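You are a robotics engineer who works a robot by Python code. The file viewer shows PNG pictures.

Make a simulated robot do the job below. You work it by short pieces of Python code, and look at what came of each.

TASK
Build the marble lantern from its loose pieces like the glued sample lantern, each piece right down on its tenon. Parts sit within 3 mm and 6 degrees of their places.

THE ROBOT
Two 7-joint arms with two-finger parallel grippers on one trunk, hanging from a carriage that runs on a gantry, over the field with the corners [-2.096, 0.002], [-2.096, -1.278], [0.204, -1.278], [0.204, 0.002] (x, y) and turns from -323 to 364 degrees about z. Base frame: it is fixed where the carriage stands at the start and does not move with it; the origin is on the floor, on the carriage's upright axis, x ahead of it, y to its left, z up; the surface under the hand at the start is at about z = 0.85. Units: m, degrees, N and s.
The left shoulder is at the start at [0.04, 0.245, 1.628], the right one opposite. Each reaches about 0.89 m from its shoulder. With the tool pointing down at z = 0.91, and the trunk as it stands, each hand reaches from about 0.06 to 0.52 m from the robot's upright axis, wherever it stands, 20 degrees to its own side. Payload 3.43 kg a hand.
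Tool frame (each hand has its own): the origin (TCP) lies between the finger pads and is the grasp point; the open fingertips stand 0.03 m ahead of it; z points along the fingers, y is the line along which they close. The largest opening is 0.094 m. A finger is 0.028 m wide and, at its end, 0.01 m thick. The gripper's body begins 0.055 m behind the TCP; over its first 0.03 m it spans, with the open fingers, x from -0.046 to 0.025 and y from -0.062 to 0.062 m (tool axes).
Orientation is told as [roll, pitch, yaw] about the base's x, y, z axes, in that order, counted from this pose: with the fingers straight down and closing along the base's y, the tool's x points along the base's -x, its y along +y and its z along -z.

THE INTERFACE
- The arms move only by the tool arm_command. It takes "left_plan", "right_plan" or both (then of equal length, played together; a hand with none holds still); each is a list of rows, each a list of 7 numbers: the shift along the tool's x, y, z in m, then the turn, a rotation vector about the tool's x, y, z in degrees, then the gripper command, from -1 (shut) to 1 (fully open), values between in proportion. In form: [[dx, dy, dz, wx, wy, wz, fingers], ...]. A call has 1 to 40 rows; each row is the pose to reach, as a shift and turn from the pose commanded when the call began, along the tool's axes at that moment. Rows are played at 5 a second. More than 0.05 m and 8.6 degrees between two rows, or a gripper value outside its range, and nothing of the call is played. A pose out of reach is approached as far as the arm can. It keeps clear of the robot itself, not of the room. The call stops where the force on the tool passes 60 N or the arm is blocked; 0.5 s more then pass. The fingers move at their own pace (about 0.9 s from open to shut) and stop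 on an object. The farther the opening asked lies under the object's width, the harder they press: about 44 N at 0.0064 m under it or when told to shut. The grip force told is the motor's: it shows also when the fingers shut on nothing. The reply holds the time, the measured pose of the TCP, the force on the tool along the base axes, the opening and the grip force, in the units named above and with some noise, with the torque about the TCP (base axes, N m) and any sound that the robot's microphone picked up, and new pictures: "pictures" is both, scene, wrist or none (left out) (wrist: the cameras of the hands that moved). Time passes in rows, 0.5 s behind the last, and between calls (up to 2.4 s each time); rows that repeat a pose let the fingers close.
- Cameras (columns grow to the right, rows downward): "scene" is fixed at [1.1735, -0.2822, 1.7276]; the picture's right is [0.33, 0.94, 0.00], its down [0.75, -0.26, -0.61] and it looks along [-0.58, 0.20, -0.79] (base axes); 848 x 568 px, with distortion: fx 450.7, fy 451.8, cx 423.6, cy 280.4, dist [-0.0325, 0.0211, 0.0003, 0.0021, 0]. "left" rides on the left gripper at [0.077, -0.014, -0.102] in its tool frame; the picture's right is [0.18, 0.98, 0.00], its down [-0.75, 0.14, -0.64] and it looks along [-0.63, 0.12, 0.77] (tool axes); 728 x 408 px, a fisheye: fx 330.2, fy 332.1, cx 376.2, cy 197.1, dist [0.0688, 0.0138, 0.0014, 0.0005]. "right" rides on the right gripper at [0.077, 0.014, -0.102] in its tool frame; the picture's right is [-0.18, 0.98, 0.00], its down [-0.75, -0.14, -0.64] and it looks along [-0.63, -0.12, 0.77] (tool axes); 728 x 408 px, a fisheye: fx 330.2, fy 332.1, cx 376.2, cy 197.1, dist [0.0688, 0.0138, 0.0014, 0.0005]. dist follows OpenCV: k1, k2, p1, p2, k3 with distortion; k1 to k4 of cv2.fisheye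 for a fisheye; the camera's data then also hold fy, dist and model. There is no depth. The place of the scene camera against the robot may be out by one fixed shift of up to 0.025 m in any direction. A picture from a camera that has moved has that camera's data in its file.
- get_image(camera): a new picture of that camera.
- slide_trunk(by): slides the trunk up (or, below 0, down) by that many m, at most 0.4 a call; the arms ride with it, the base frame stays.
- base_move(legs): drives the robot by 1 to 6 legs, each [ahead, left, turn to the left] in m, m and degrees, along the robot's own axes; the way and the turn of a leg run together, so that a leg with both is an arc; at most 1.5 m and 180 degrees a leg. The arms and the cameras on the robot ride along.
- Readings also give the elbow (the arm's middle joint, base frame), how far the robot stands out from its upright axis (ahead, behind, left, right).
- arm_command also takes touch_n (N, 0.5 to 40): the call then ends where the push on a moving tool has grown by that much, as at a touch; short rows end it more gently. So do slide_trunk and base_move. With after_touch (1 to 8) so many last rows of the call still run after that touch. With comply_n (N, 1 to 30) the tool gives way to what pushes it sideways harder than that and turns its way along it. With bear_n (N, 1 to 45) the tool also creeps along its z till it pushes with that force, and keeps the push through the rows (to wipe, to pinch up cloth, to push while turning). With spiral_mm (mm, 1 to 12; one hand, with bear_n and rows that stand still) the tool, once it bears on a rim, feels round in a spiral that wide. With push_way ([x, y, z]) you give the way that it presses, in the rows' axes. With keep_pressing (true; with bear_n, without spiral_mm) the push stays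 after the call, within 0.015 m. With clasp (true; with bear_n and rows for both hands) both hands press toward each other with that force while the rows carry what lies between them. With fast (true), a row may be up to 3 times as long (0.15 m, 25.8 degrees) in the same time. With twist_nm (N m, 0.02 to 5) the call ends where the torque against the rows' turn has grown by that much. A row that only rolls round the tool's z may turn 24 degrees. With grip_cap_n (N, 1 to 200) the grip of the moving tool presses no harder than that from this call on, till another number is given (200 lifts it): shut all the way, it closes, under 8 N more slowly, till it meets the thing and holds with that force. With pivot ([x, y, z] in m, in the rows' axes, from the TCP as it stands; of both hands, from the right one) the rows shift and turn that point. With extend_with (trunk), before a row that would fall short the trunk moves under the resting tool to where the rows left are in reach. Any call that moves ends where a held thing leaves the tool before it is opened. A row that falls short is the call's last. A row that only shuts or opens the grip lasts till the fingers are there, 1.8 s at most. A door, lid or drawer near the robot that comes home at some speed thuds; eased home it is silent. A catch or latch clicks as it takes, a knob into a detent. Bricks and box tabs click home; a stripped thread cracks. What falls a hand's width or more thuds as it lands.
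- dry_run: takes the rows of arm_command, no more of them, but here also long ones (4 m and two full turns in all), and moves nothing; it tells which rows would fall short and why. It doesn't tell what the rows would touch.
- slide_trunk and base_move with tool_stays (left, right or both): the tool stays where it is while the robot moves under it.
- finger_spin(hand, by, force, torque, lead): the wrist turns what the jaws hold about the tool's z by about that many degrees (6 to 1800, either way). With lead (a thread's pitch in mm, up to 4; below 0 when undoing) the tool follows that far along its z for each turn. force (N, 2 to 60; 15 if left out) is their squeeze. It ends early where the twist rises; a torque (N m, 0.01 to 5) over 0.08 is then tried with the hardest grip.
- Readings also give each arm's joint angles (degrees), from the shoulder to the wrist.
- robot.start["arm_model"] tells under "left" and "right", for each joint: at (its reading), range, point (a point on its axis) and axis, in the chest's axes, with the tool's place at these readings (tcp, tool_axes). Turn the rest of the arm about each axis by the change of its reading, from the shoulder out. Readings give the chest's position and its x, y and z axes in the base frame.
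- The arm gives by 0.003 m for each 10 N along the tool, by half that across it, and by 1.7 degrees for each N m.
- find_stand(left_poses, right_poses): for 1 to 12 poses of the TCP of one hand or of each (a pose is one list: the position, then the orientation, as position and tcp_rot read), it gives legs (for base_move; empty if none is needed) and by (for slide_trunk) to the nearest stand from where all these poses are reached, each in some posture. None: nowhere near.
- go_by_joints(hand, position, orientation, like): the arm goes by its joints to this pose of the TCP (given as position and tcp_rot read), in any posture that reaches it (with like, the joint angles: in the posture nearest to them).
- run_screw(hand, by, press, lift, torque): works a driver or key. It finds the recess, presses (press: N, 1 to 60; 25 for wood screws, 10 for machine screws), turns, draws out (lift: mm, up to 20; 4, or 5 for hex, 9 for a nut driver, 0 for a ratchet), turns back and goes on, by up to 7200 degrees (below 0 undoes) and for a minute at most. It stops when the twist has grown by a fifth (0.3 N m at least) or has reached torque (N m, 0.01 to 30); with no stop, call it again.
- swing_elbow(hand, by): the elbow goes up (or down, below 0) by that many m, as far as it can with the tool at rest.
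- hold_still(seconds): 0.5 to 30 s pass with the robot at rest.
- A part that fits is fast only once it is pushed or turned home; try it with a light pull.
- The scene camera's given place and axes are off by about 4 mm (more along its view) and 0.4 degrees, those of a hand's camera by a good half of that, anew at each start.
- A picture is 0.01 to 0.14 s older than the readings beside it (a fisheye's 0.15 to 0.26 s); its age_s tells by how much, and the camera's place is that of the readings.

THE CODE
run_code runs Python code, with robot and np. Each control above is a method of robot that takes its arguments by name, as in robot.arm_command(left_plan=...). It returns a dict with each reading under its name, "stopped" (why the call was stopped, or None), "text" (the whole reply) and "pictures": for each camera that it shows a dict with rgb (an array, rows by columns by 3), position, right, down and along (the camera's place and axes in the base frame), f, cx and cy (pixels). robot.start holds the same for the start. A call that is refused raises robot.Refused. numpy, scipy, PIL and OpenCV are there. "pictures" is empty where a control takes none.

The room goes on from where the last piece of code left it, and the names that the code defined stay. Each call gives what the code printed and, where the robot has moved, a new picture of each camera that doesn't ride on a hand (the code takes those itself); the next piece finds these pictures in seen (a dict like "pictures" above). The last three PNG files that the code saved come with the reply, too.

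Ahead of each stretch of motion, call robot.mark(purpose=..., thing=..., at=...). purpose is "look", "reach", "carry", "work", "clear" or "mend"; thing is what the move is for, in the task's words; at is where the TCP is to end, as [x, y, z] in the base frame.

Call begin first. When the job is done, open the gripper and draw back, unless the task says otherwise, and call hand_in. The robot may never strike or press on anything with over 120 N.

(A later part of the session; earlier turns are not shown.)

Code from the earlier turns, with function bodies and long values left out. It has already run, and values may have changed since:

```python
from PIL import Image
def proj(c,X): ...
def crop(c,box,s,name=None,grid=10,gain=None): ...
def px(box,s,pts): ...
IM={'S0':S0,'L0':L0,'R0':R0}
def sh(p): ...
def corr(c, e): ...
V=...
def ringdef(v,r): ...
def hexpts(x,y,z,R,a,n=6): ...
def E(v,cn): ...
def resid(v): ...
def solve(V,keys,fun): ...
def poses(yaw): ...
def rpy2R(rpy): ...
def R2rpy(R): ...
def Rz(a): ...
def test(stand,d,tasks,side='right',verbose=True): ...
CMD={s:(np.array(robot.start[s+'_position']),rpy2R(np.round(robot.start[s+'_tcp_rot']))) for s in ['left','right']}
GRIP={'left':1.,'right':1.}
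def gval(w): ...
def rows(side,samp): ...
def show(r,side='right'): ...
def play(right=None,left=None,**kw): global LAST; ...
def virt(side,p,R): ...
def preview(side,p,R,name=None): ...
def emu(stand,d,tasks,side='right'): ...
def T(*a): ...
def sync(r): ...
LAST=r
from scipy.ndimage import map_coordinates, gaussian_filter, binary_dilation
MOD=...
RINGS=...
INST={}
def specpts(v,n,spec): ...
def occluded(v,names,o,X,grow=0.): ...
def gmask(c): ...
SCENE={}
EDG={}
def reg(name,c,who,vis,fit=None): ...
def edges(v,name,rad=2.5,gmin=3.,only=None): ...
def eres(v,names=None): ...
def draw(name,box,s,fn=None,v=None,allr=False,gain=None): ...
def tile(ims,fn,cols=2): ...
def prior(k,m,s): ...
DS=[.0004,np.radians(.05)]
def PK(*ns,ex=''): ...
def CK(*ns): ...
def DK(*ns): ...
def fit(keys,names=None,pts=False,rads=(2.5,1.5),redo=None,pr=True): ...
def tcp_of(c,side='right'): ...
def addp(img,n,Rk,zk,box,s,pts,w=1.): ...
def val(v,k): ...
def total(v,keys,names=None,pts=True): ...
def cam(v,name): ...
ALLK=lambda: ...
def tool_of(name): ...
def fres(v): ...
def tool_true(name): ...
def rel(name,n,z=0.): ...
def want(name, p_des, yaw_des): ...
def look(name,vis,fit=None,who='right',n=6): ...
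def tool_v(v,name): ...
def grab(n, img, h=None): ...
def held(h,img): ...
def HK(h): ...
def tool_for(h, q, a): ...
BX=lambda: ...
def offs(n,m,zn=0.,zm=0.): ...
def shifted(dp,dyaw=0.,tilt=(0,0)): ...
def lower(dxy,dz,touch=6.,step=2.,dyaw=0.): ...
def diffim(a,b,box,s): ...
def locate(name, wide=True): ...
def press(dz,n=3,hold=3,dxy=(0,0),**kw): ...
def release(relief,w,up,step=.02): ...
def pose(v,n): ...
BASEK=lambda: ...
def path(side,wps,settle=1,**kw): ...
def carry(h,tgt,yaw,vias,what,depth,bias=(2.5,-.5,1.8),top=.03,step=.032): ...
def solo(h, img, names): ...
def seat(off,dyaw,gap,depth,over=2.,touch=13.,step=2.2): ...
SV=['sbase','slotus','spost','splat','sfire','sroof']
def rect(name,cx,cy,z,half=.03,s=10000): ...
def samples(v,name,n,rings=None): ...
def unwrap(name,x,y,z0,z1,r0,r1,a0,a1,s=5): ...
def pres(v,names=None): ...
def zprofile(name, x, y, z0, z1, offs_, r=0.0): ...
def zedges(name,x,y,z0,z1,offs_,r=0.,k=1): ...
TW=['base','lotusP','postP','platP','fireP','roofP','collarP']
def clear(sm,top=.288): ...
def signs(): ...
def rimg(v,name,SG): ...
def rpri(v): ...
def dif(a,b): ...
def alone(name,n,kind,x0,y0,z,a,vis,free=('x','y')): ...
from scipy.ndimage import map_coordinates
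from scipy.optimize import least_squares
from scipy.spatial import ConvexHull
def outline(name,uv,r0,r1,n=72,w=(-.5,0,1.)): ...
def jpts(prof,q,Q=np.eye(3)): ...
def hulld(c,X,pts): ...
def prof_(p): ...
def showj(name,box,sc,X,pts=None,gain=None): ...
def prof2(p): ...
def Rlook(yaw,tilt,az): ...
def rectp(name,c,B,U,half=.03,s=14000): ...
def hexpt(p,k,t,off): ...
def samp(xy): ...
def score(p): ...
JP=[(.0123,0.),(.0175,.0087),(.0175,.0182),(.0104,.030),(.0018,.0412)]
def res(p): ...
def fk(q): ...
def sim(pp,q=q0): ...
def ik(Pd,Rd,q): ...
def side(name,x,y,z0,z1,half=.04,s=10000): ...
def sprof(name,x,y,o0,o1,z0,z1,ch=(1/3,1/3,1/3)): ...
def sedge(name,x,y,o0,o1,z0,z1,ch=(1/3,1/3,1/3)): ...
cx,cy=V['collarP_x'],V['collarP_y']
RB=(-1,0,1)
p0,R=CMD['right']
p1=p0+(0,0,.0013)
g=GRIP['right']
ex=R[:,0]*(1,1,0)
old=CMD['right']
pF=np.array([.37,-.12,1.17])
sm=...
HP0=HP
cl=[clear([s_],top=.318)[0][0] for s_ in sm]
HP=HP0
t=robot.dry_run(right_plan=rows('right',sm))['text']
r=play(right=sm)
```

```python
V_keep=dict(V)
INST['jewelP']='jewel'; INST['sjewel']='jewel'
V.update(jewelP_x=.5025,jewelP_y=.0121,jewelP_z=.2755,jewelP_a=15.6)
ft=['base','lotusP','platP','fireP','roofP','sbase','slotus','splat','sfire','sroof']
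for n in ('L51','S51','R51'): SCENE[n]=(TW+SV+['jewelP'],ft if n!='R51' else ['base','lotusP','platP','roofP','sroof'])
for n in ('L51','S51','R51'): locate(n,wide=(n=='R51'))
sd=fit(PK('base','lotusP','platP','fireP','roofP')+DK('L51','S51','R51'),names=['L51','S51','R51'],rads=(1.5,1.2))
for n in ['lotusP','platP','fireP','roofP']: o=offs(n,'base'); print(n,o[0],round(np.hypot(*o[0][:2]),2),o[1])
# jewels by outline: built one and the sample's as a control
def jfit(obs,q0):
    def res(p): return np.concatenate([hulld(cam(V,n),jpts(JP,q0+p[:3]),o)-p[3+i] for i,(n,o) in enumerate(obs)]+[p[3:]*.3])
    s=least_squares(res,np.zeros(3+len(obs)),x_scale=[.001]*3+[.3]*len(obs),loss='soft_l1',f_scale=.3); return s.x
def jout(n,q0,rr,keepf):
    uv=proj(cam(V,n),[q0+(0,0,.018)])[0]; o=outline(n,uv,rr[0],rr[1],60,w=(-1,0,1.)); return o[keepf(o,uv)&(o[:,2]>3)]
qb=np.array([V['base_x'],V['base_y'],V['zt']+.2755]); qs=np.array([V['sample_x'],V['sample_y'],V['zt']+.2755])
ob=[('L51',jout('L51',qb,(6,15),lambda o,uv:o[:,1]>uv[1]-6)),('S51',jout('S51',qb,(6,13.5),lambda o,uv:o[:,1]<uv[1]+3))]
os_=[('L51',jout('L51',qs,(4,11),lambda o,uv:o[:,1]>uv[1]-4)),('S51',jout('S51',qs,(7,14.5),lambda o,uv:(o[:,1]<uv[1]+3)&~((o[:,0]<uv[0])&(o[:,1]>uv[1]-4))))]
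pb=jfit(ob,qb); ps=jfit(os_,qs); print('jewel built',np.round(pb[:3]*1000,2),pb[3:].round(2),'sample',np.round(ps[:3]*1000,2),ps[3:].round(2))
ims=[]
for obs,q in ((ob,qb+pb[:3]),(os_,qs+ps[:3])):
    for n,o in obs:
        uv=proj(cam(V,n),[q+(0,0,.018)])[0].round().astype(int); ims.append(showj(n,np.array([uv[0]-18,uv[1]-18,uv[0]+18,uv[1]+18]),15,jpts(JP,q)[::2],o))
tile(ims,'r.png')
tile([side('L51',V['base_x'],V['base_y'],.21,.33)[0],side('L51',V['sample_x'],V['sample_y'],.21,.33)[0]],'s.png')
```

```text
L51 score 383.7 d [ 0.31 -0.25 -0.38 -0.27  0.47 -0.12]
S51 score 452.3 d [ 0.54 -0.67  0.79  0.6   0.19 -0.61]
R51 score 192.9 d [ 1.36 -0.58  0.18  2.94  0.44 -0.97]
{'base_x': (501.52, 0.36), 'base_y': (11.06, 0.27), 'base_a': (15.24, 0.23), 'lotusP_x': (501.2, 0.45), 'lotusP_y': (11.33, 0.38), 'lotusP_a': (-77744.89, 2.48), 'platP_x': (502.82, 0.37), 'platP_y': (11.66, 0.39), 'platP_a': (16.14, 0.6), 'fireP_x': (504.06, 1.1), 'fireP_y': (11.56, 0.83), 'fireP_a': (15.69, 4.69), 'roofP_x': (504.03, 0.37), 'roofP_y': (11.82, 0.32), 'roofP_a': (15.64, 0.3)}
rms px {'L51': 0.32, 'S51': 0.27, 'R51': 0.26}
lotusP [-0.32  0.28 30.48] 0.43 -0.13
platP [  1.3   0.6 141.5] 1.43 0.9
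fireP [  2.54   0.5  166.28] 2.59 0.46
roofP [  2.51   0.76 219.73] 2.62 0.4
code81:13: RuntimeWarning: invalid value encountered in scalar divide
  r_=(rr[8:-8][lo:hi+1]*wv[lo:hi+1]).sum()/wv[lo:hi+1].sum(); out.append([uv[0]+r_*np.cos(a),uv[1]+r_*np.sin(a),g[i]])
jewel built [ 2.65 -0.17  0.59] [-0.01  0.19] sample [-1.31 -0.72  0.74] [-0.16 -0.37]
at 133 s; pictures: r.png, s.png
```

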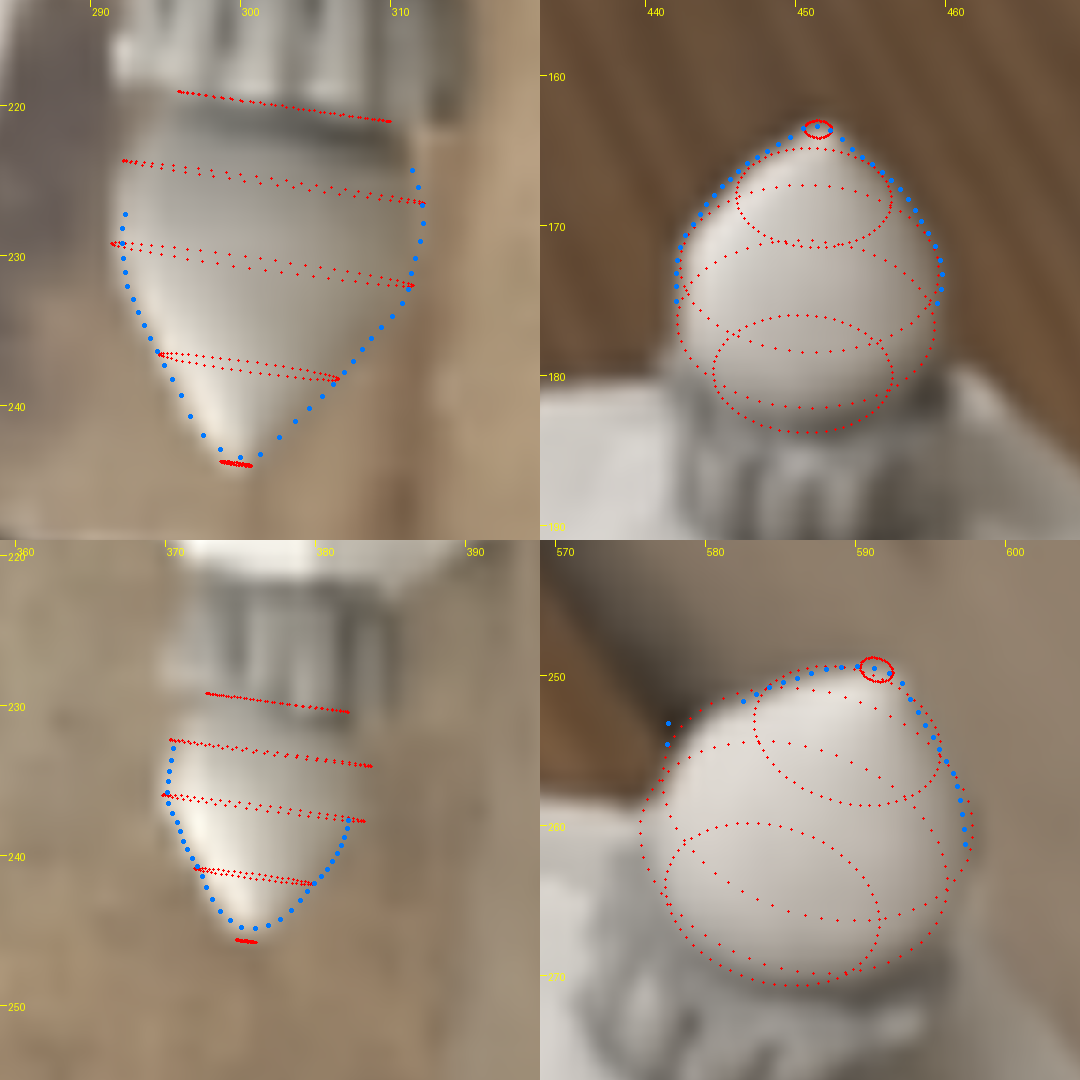

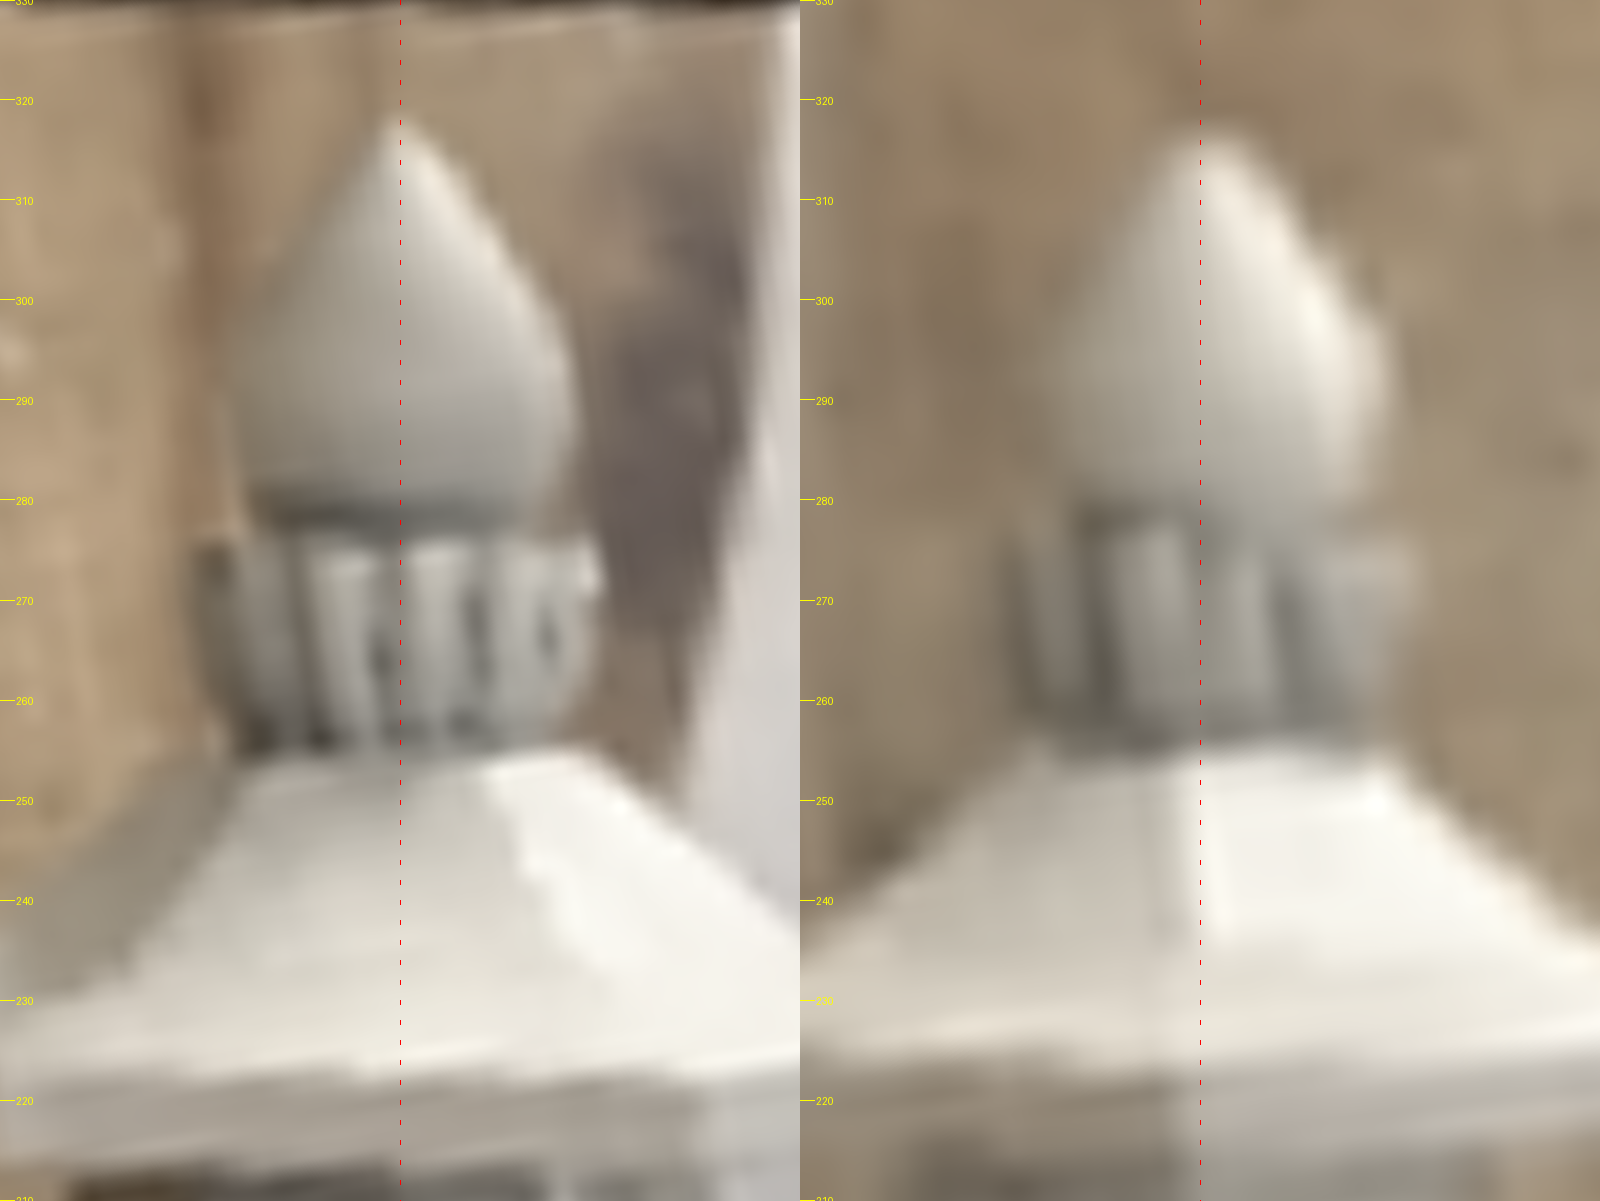

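```python
V['lotusP_a']=V_keep['lotusP_a']; V['fireP_a']=V_keep['fireP_a']
print(DS,RINGS)
print(MOD['base'](V)); print(MOD['roof'](V)); print(MOD['plat'](V))
print([k for k in IM], {k:SCENE[k][1] for k in list(SCENE)[-26:]})
```

```text
[0.001, np.float64(0.0010471975511965976)] {'base': [(0, 0), (0, 1), (1, 1), (2, 1)], 'lotus': [(1, 1)], 'post': [(0, 0), (0, 1)], 'plat': [(1, 0), (1, 1)], 'fire': [(0, 0), (0, 1)], 'roof': [(0, 0), (0, 1), (2, 1)], 'collar': [], 'jewel': []}
[(6, np.float64(0.07483728153745134), 0, np.float64(0.07483728153745134), np.float64(0.016631489125845535)), (6, np.float64(0.05781265295297973), np.float64(0.016631489125845535), np.float64(0.05781265295297973), np.float64(0.03045424946666846)), (6, 0.0192, np.float64(0.03045424946666846), np.float64(0.018533492962426314), np.float64(0.040970930651508766))]
[(6, np.float64(0.06557150937769142), 0, np.float64(0.06557150937769142), np.float64(0.007466968274587308)), (6, np.float64(0.06557150937769142), np.float64(0.007466968274587308), np.float64(0.04151767272131572), np.float64(0.015810422573144623)), (6, np.float64(0.04151767272131572), np.float64(0.015810422573144623), np.float64(0.01969420692881333), np.float64(0.03469147245860828)), (6, np.float64(0.010351183770152867), np.float64(0.03469147245860828), np.float64(0.010351183770152867), 0.0464)]
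[(6, 0.03, 0, np.float64(0.04992429920129574), np.float64(0.014055621473088387)), (6, np.float64(0.04992429920129574), np.float64(0.014055621473088387), np.float64(0.04992429920129574), np.float64(0.02472079127933517)), (6, np.float64(0.012425937940768902), np.float64(0.02472079127933517), np.float64(0.012425937940768902), np.float64(0.03822892997346878))]
['S0', 'L0', 'R0', 'S1', 'R2', 'L2', 'R3', 'R4', 'R5', 'R6', 'L6', 'R7', 'R8', 'R9', 'R10', 'R11', 'L11', 'S2', 'R12', 'R13', 'R14', 'R15', 'L15', 'R16', 'L16', 'R17', 'L17', 'R18', 'R19', 'R20', 'R21', 'R22', 'L22', 'S22', 'R23', 'L23', 'R24', 'L24', 'R25', 'R26', 'R27', 'R28', 'R29', 'L29', 'R30', 'L30', 'R31', 'L31', 'R32', 'R33', 'R34', 'R35', 'R36', 'L36', 'S36', 'R37', 'L37', 'S37', 'R38', 'L38', 'S38', 'R39', 'R40', 'R41', 'R42', 'L42', 'R43', 'L43', 'R44', 'L44', 'S44', 'R45', 'L45', 'S45', 'R46', 'R47', 'L48', 'R48', 'R49', 'L49', 'S49', 'R50', 'L50', 'R51', 'L51', 'S51'] {'S38': ['base', 'platP', 'roofP'], 'R39': ['sbase'], 'R40': ['sbase'], 'R41': ['collarH@R41'], 'R42': ['roofP', 'base', 'sbase'], 'L42': ['base', 'lotusP', 'postP', 'platP', 'fireP', 'roofP', 'sbase', 'splat', 'sroof'], 'R43': ['roofP', 'base', 'sbase'], 'L43': ['base', 'lotusP', 'postP', 'platP', 'fireP', 'roofP', 'sbase', 'splat', 'sroof'], 'R44': ['base', 'roofP', 'sbase'], 'L44': ['base', 'lotusP', 'platP', 'roofP', 'sbase', 'splat', 'sroof'], 'S44': ['base', 'platP', 'roofP', 'sbase', 'splat', 'sroof'], 'R45': ['base', 'lotusP', 'sbase'], 'L45': ['base', 'lotusP', 'postP', 'platP', 'fireP', 'roofP', 'collarP', 'sbase', 'slotus', 'spost', 'splat', 'sfire', 'sroof'], 'S45': ['base', 'lotusP', 'postP', 'platP', 'fireP', 'roofP', 'collarP', 'sbase', 'slotus', 'spost', 'splat', 'sfire', 'sroof'], 'R46': ['base', 'lotusP', 'sbase'], 'R47': ['base',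 'lotusP', 'sbase'], 'L48': ['base', 'lotusP', 'sbase', 'slotus', 'spost', 'splat', 'sfire'], 'R48': [], 'R49': ['roofP', 'collarP'], 'L49': ['base', 'lotusP', 'postP', 'platP', 'fireP', 'roofP', 'sbase', 'slotus', 'spost', 'splat', 'sfire', 'sroof'], 'S49': ['base', 'lotusP', 'postP', 'platP', 'fireP', 'roofP', 'collarP', 'sbase', 'slotus', 'spost', 'splat', 'sfire', 'sroof'], 'R50': ['roofP', 'collarP'], 'L50': ['base', 'lotusP', 'postP', 'platP', 'fireP', 'roofP', 'sbase', 'slotus', 'spost', 'splat', 'sfire', 'sroof'], 'R51': ['base', 'lotusP', 'platP', 'roofP', 'sroof'], 'L51': ['base', 'lotusP', 'platP', 'fireP', 'roofP', 'sbase', 'slotus', 'splat', 'sfire', 'sroof'], 'S51': ['base', 'lotusP', 'platP', 'fireP', 'roofP', 'sbase', 'slotus', 'splat', 'sfire', 'sroof']}
at 133 s; pictures: none, as the robot has not moved
```

```python
V_fin=dict(V); SC_keep={k:(list(a),list(b)) for k,(a,b) in SCENE.items()}; EDG_keep=dict(EDG)
INST['tb']='base'; INST['tp']='plat'; INST['tr']='roof'
def single(name,which,dz=0.):
    x,y,a=(V_fin['base_x'],V_fin['base_y'],15.4) if which=='built' else (V_fin['sample_x'],V_fin['sample_y'],V_fin['sample_a'])
    own=TW if which=='built' else SV; ren=dict(zip([own[0],own[3],own[5]],['tb','tp','tr']))
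    vis=[ren.get(n,n) for n in SC_keep[name][0]]
    for n,z,d in (('tb',0.,(0,0)),('tp',.1415,(.001,.0007)),('tr',.21973+dz,(.0022,.001))):
        d=d if which=='built' else (0,0); V.update({n+'_x':x+d[0],n+'_y':y+d[1],n+'_z':z,n+'_a':a})
    SCENE[name]=(vis,['tb','tp','tr'])
    for k in [k for k in EDG if k[0]==name]: EDG.pop(k)
    keys=[n+s for n in ('tb','tp','tr') for s in ('_x','_y')]; x0={k:V[k] for k in keys}
    for rad in (1.5,1.2,1.2):
        edges(V,name,rad); r_,sd=solve(V,keys,lambda v:np.r_[eres(v,[name]),[(v[k]-x0[k])/.01 for k in keys]])
    cnt=[len(EDG[(name,n)][0]) if (name,n) in EDG else 0 for n in ('tb','tp','tr')]
    g=lambda n:np.array([V[n+'_x'],V[n+'_y']])*1000
    print(name,which,'base',g('tb').round(2),'plat-base',(g('tp')-g('tb')).round(2),'roof-base',(g('tr')-g('tb')).round(2),'sd',round(1000*np.hypot(sd['tb_x'],sd['tr_x']),2),cnt)
    for k in [k for k in EDG if k[0]==name]: EDG.pop(k)
    SCENE[name]=SC_keep[name]
for n in ['S36','S37','S38','S44','S49','S51']:
    if n not in('S36','S37'): single(n,'built')
    single(n,'sample')
single('S51','built',.001)
single('R51','built'); single('R51','built',.001)
for n in ['R44','R42','R38','R49']: single(n,'built')
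single('R49','sample')
EDG.update(EDG_keep)
```

```text
S36 sample base [793.6  152.34] plat-base [0.38 0.5 ] roof-base [-0.14  0.19] sd 0.22 [119, 41, 91]
S37 sample base [793.59 152.31] plat-base [0.35 0.49] roof-base [-0.09  0.16] sd 0.22 [119, 41, 91]
S38 built base [501.57  11.23] plat-base [1.06 0.62] roof-base [1.91 0.92] sd 0.33 [102, 43, 75]
S38 sample base [793.6 152.3] plat-base [0.35 0.51] roof-base [-0.12  0.23] sd 0.22 [119, 41, 92]
S44 built base [501.57  11.25] plat-base [0.97 0.76] roof-base [1.78 0.88] sd 0.33 [102, 42, 71]
S44 sample base [793.58 152.33] plat-base [0.37 0.51] roof-base [-0.12  0.22] sd 0.22 [119, 41, 92]
S49 built base [501.59  11.22] plat-base [1.12 0.69] roof-base [1.78 0.89] sd 0.33 [101, 41, 71]
S49 sample base [793.6  152.33] plat-base [0.33 0.49] roof-base [-0.12  0.17] sd 0.22 [119, 41, 93]
S51 built base [501.86  11.22] plat-base [1.  0.7] roof-base [1.91 0.54] sd 0.33 [100, 41, 75]
S51 sample base [793.55 152.34] plat-base [0.32 0.49] roof-base [-0.05 -0.01] sd 0.22 [118, 41, 98]
S51 built base [501.86  11.22] plat-base [1.  0.7] roof-base [2.88 0.16] sd 0.33 [100, 41, 74]
R51 built base [501.5   11.03] plat-base [1.25 0.43] roof-base [2.54 0.77] sd 0.12 [124, 32, 43]
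R51 built base [501.5   11.03] plat-base [1.25 0.43] roof-base [ 1.79 -0.01] sd 0.12 [124, 32, 42]
R44 built base [501.49  11.32] plat-base [1.02 0.44] roof-base [2.06 1.07] sd 0.44 [9, 0, 83]
R42 built base [501.25  12.01] plat-base [ 1.27 -0.25] roof-base [2.15 0.12] sd 9.64 [4, 0, 49]
R38 built base [501.49  11.07] plat-base [1.03 0.69] roof-base [2.09 1.29] sd 9.64 [5, 0, 119]
R49 built base [501.52  11.06] plat-base [1.  0.7] roof-base [2.09 1.27] sd 10.0 [0, 0, 54]
R49 sample base [793.42 152.26] plat-base [-0.53 -0.17] roof-base [0.1  0.56] sd 0.28 [140, 1, 22]
at 133 s; pictures: none, as the robot has not moved
```

```python
V.update(V_fin); V['lotusP_a']=V_keep['lotusP_a']
def normal_edges(name,q,keepf,w,rad=2.,n=60):
    c=cam(V,name); P2=proj(c,jpts(JP,q)); h=ConvexHull(P2); poly=P2[h.vertices]; poly=np.r_[poly,poly[:1]]; s=np.r_[0,np.cumsum(np.linalg.norm(np.diff(poly,axis=0),axis=1))]
    t=np.linspace(0,s[-1],n,endpoint=False); f=lambda t:np.stack([np.interp(t%s[-1],s,poly[:,i]) for i in range(2)],1); uv=f(t); tg=f(t+.7)-f(t-.7); tg/=np.linalg.norm(tg,axis=1)[:,None]; nr=np.stack([tg[:,1],-tg[:,0]],1)
    if ((uv-uv.mean(0))*nr).sum()<0: nr=-nr
    G=gaussian_filter(np.float32(IM[name]['rgb'])@np.array(w,np.float32),.4); o=np.arange(-rad-.5,rad+.51,.05); Q=uv[:,None]+nr[:,None]*o[None,:,None]
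    pr=map_coordinates(G,[Q[...,1],Q[...,0]],order=3); g=pr[:,:-20]-pr[:,20:]; i=g.argmax(1); gm=g.max(1); e=uv+nr*o[10:-10][i][:,None]
    ok=(gm>6)&(i>0)&(i<g.shape[1]-1)&keepf(e); return np.c_[e,gm][ok]
qb=np.array([V['base_x'],V['base_y'],V['zt']+.276]); qs=np.array([V['sample_x'],V['sample_y'],V['zt']+.276])
ims=[]
for lab,q0,name,kf in [('built',qb,'S51',lambda e:(e[:,1]<177)|((e[:,1]>180.5))),('sample',qs,'S51',lambda e:~((e[:,0]<580)&(e[:,1]>257)&(e[:,1]<268))),('built',qb,'R51',lambda e:(e[:,0]>609)&(e[:,1]>240)|((e[:,1]>276)&(e[:,0]>599)))]:
    q=q0+((.002,.0005,0) if lab=='built' else (0,0,0))
    for it in range(3):
        o=normal_edges(name,q,kf,(0,.2,.8),rad=1.6 if name[0]=='S' else 2.5)
        s=least_squares(lambda p:np.r_[hulld(cam(V,name),jpts(JP,q0+(p[0],p[1],0)),o)-p[2],p[2]*(.3 if name[0]=='S' else 1.)],[0,0,0],x_scale=[.001,.001,.3],loss='soft_l1',f_scale=.25); q=q0+(s.x[0],s.x[1],0)
    print(lab,name,np.round(s.x[:2]*1000,2),round(s.x[2],2),len(o))
    uv=proj(cam(V,name),[q+(0,0,.018)])[0].round().astype(int); hw=18 if name[0]=='S' else 45; ims.append(showj(name,np.array([uv[0]-hw,uv[1]-hw,uv[0]+hw,uv[1]+hw]),270/hw,jpts(JP,q)[::2],o))
tile(ims,'r.png',cols=3)
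```

```text
built S51 [0.76 0.58] -0.47 50
sample S51 [-1.23 -1.07] -0.72 49
built R51 [ 0.88 -0.76] -0.07 25
at 133 s; pictures: r.png
```

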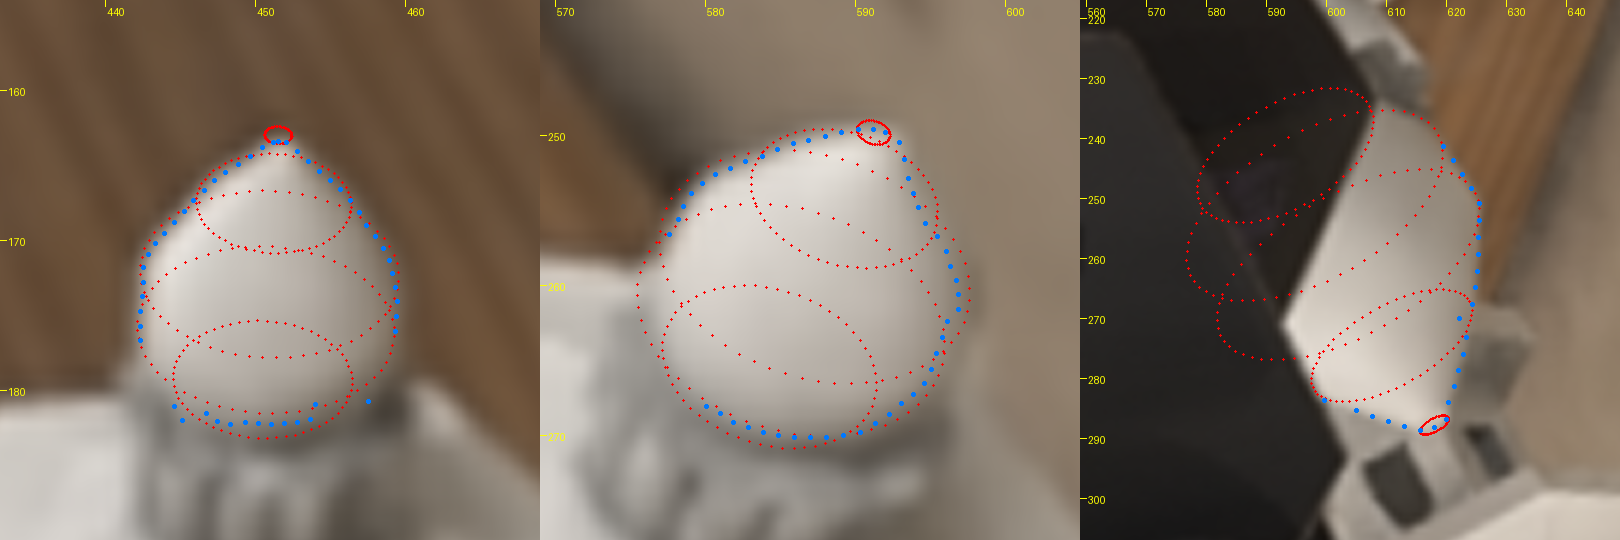

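Request:
hand_in()

```text
Handed in.
```

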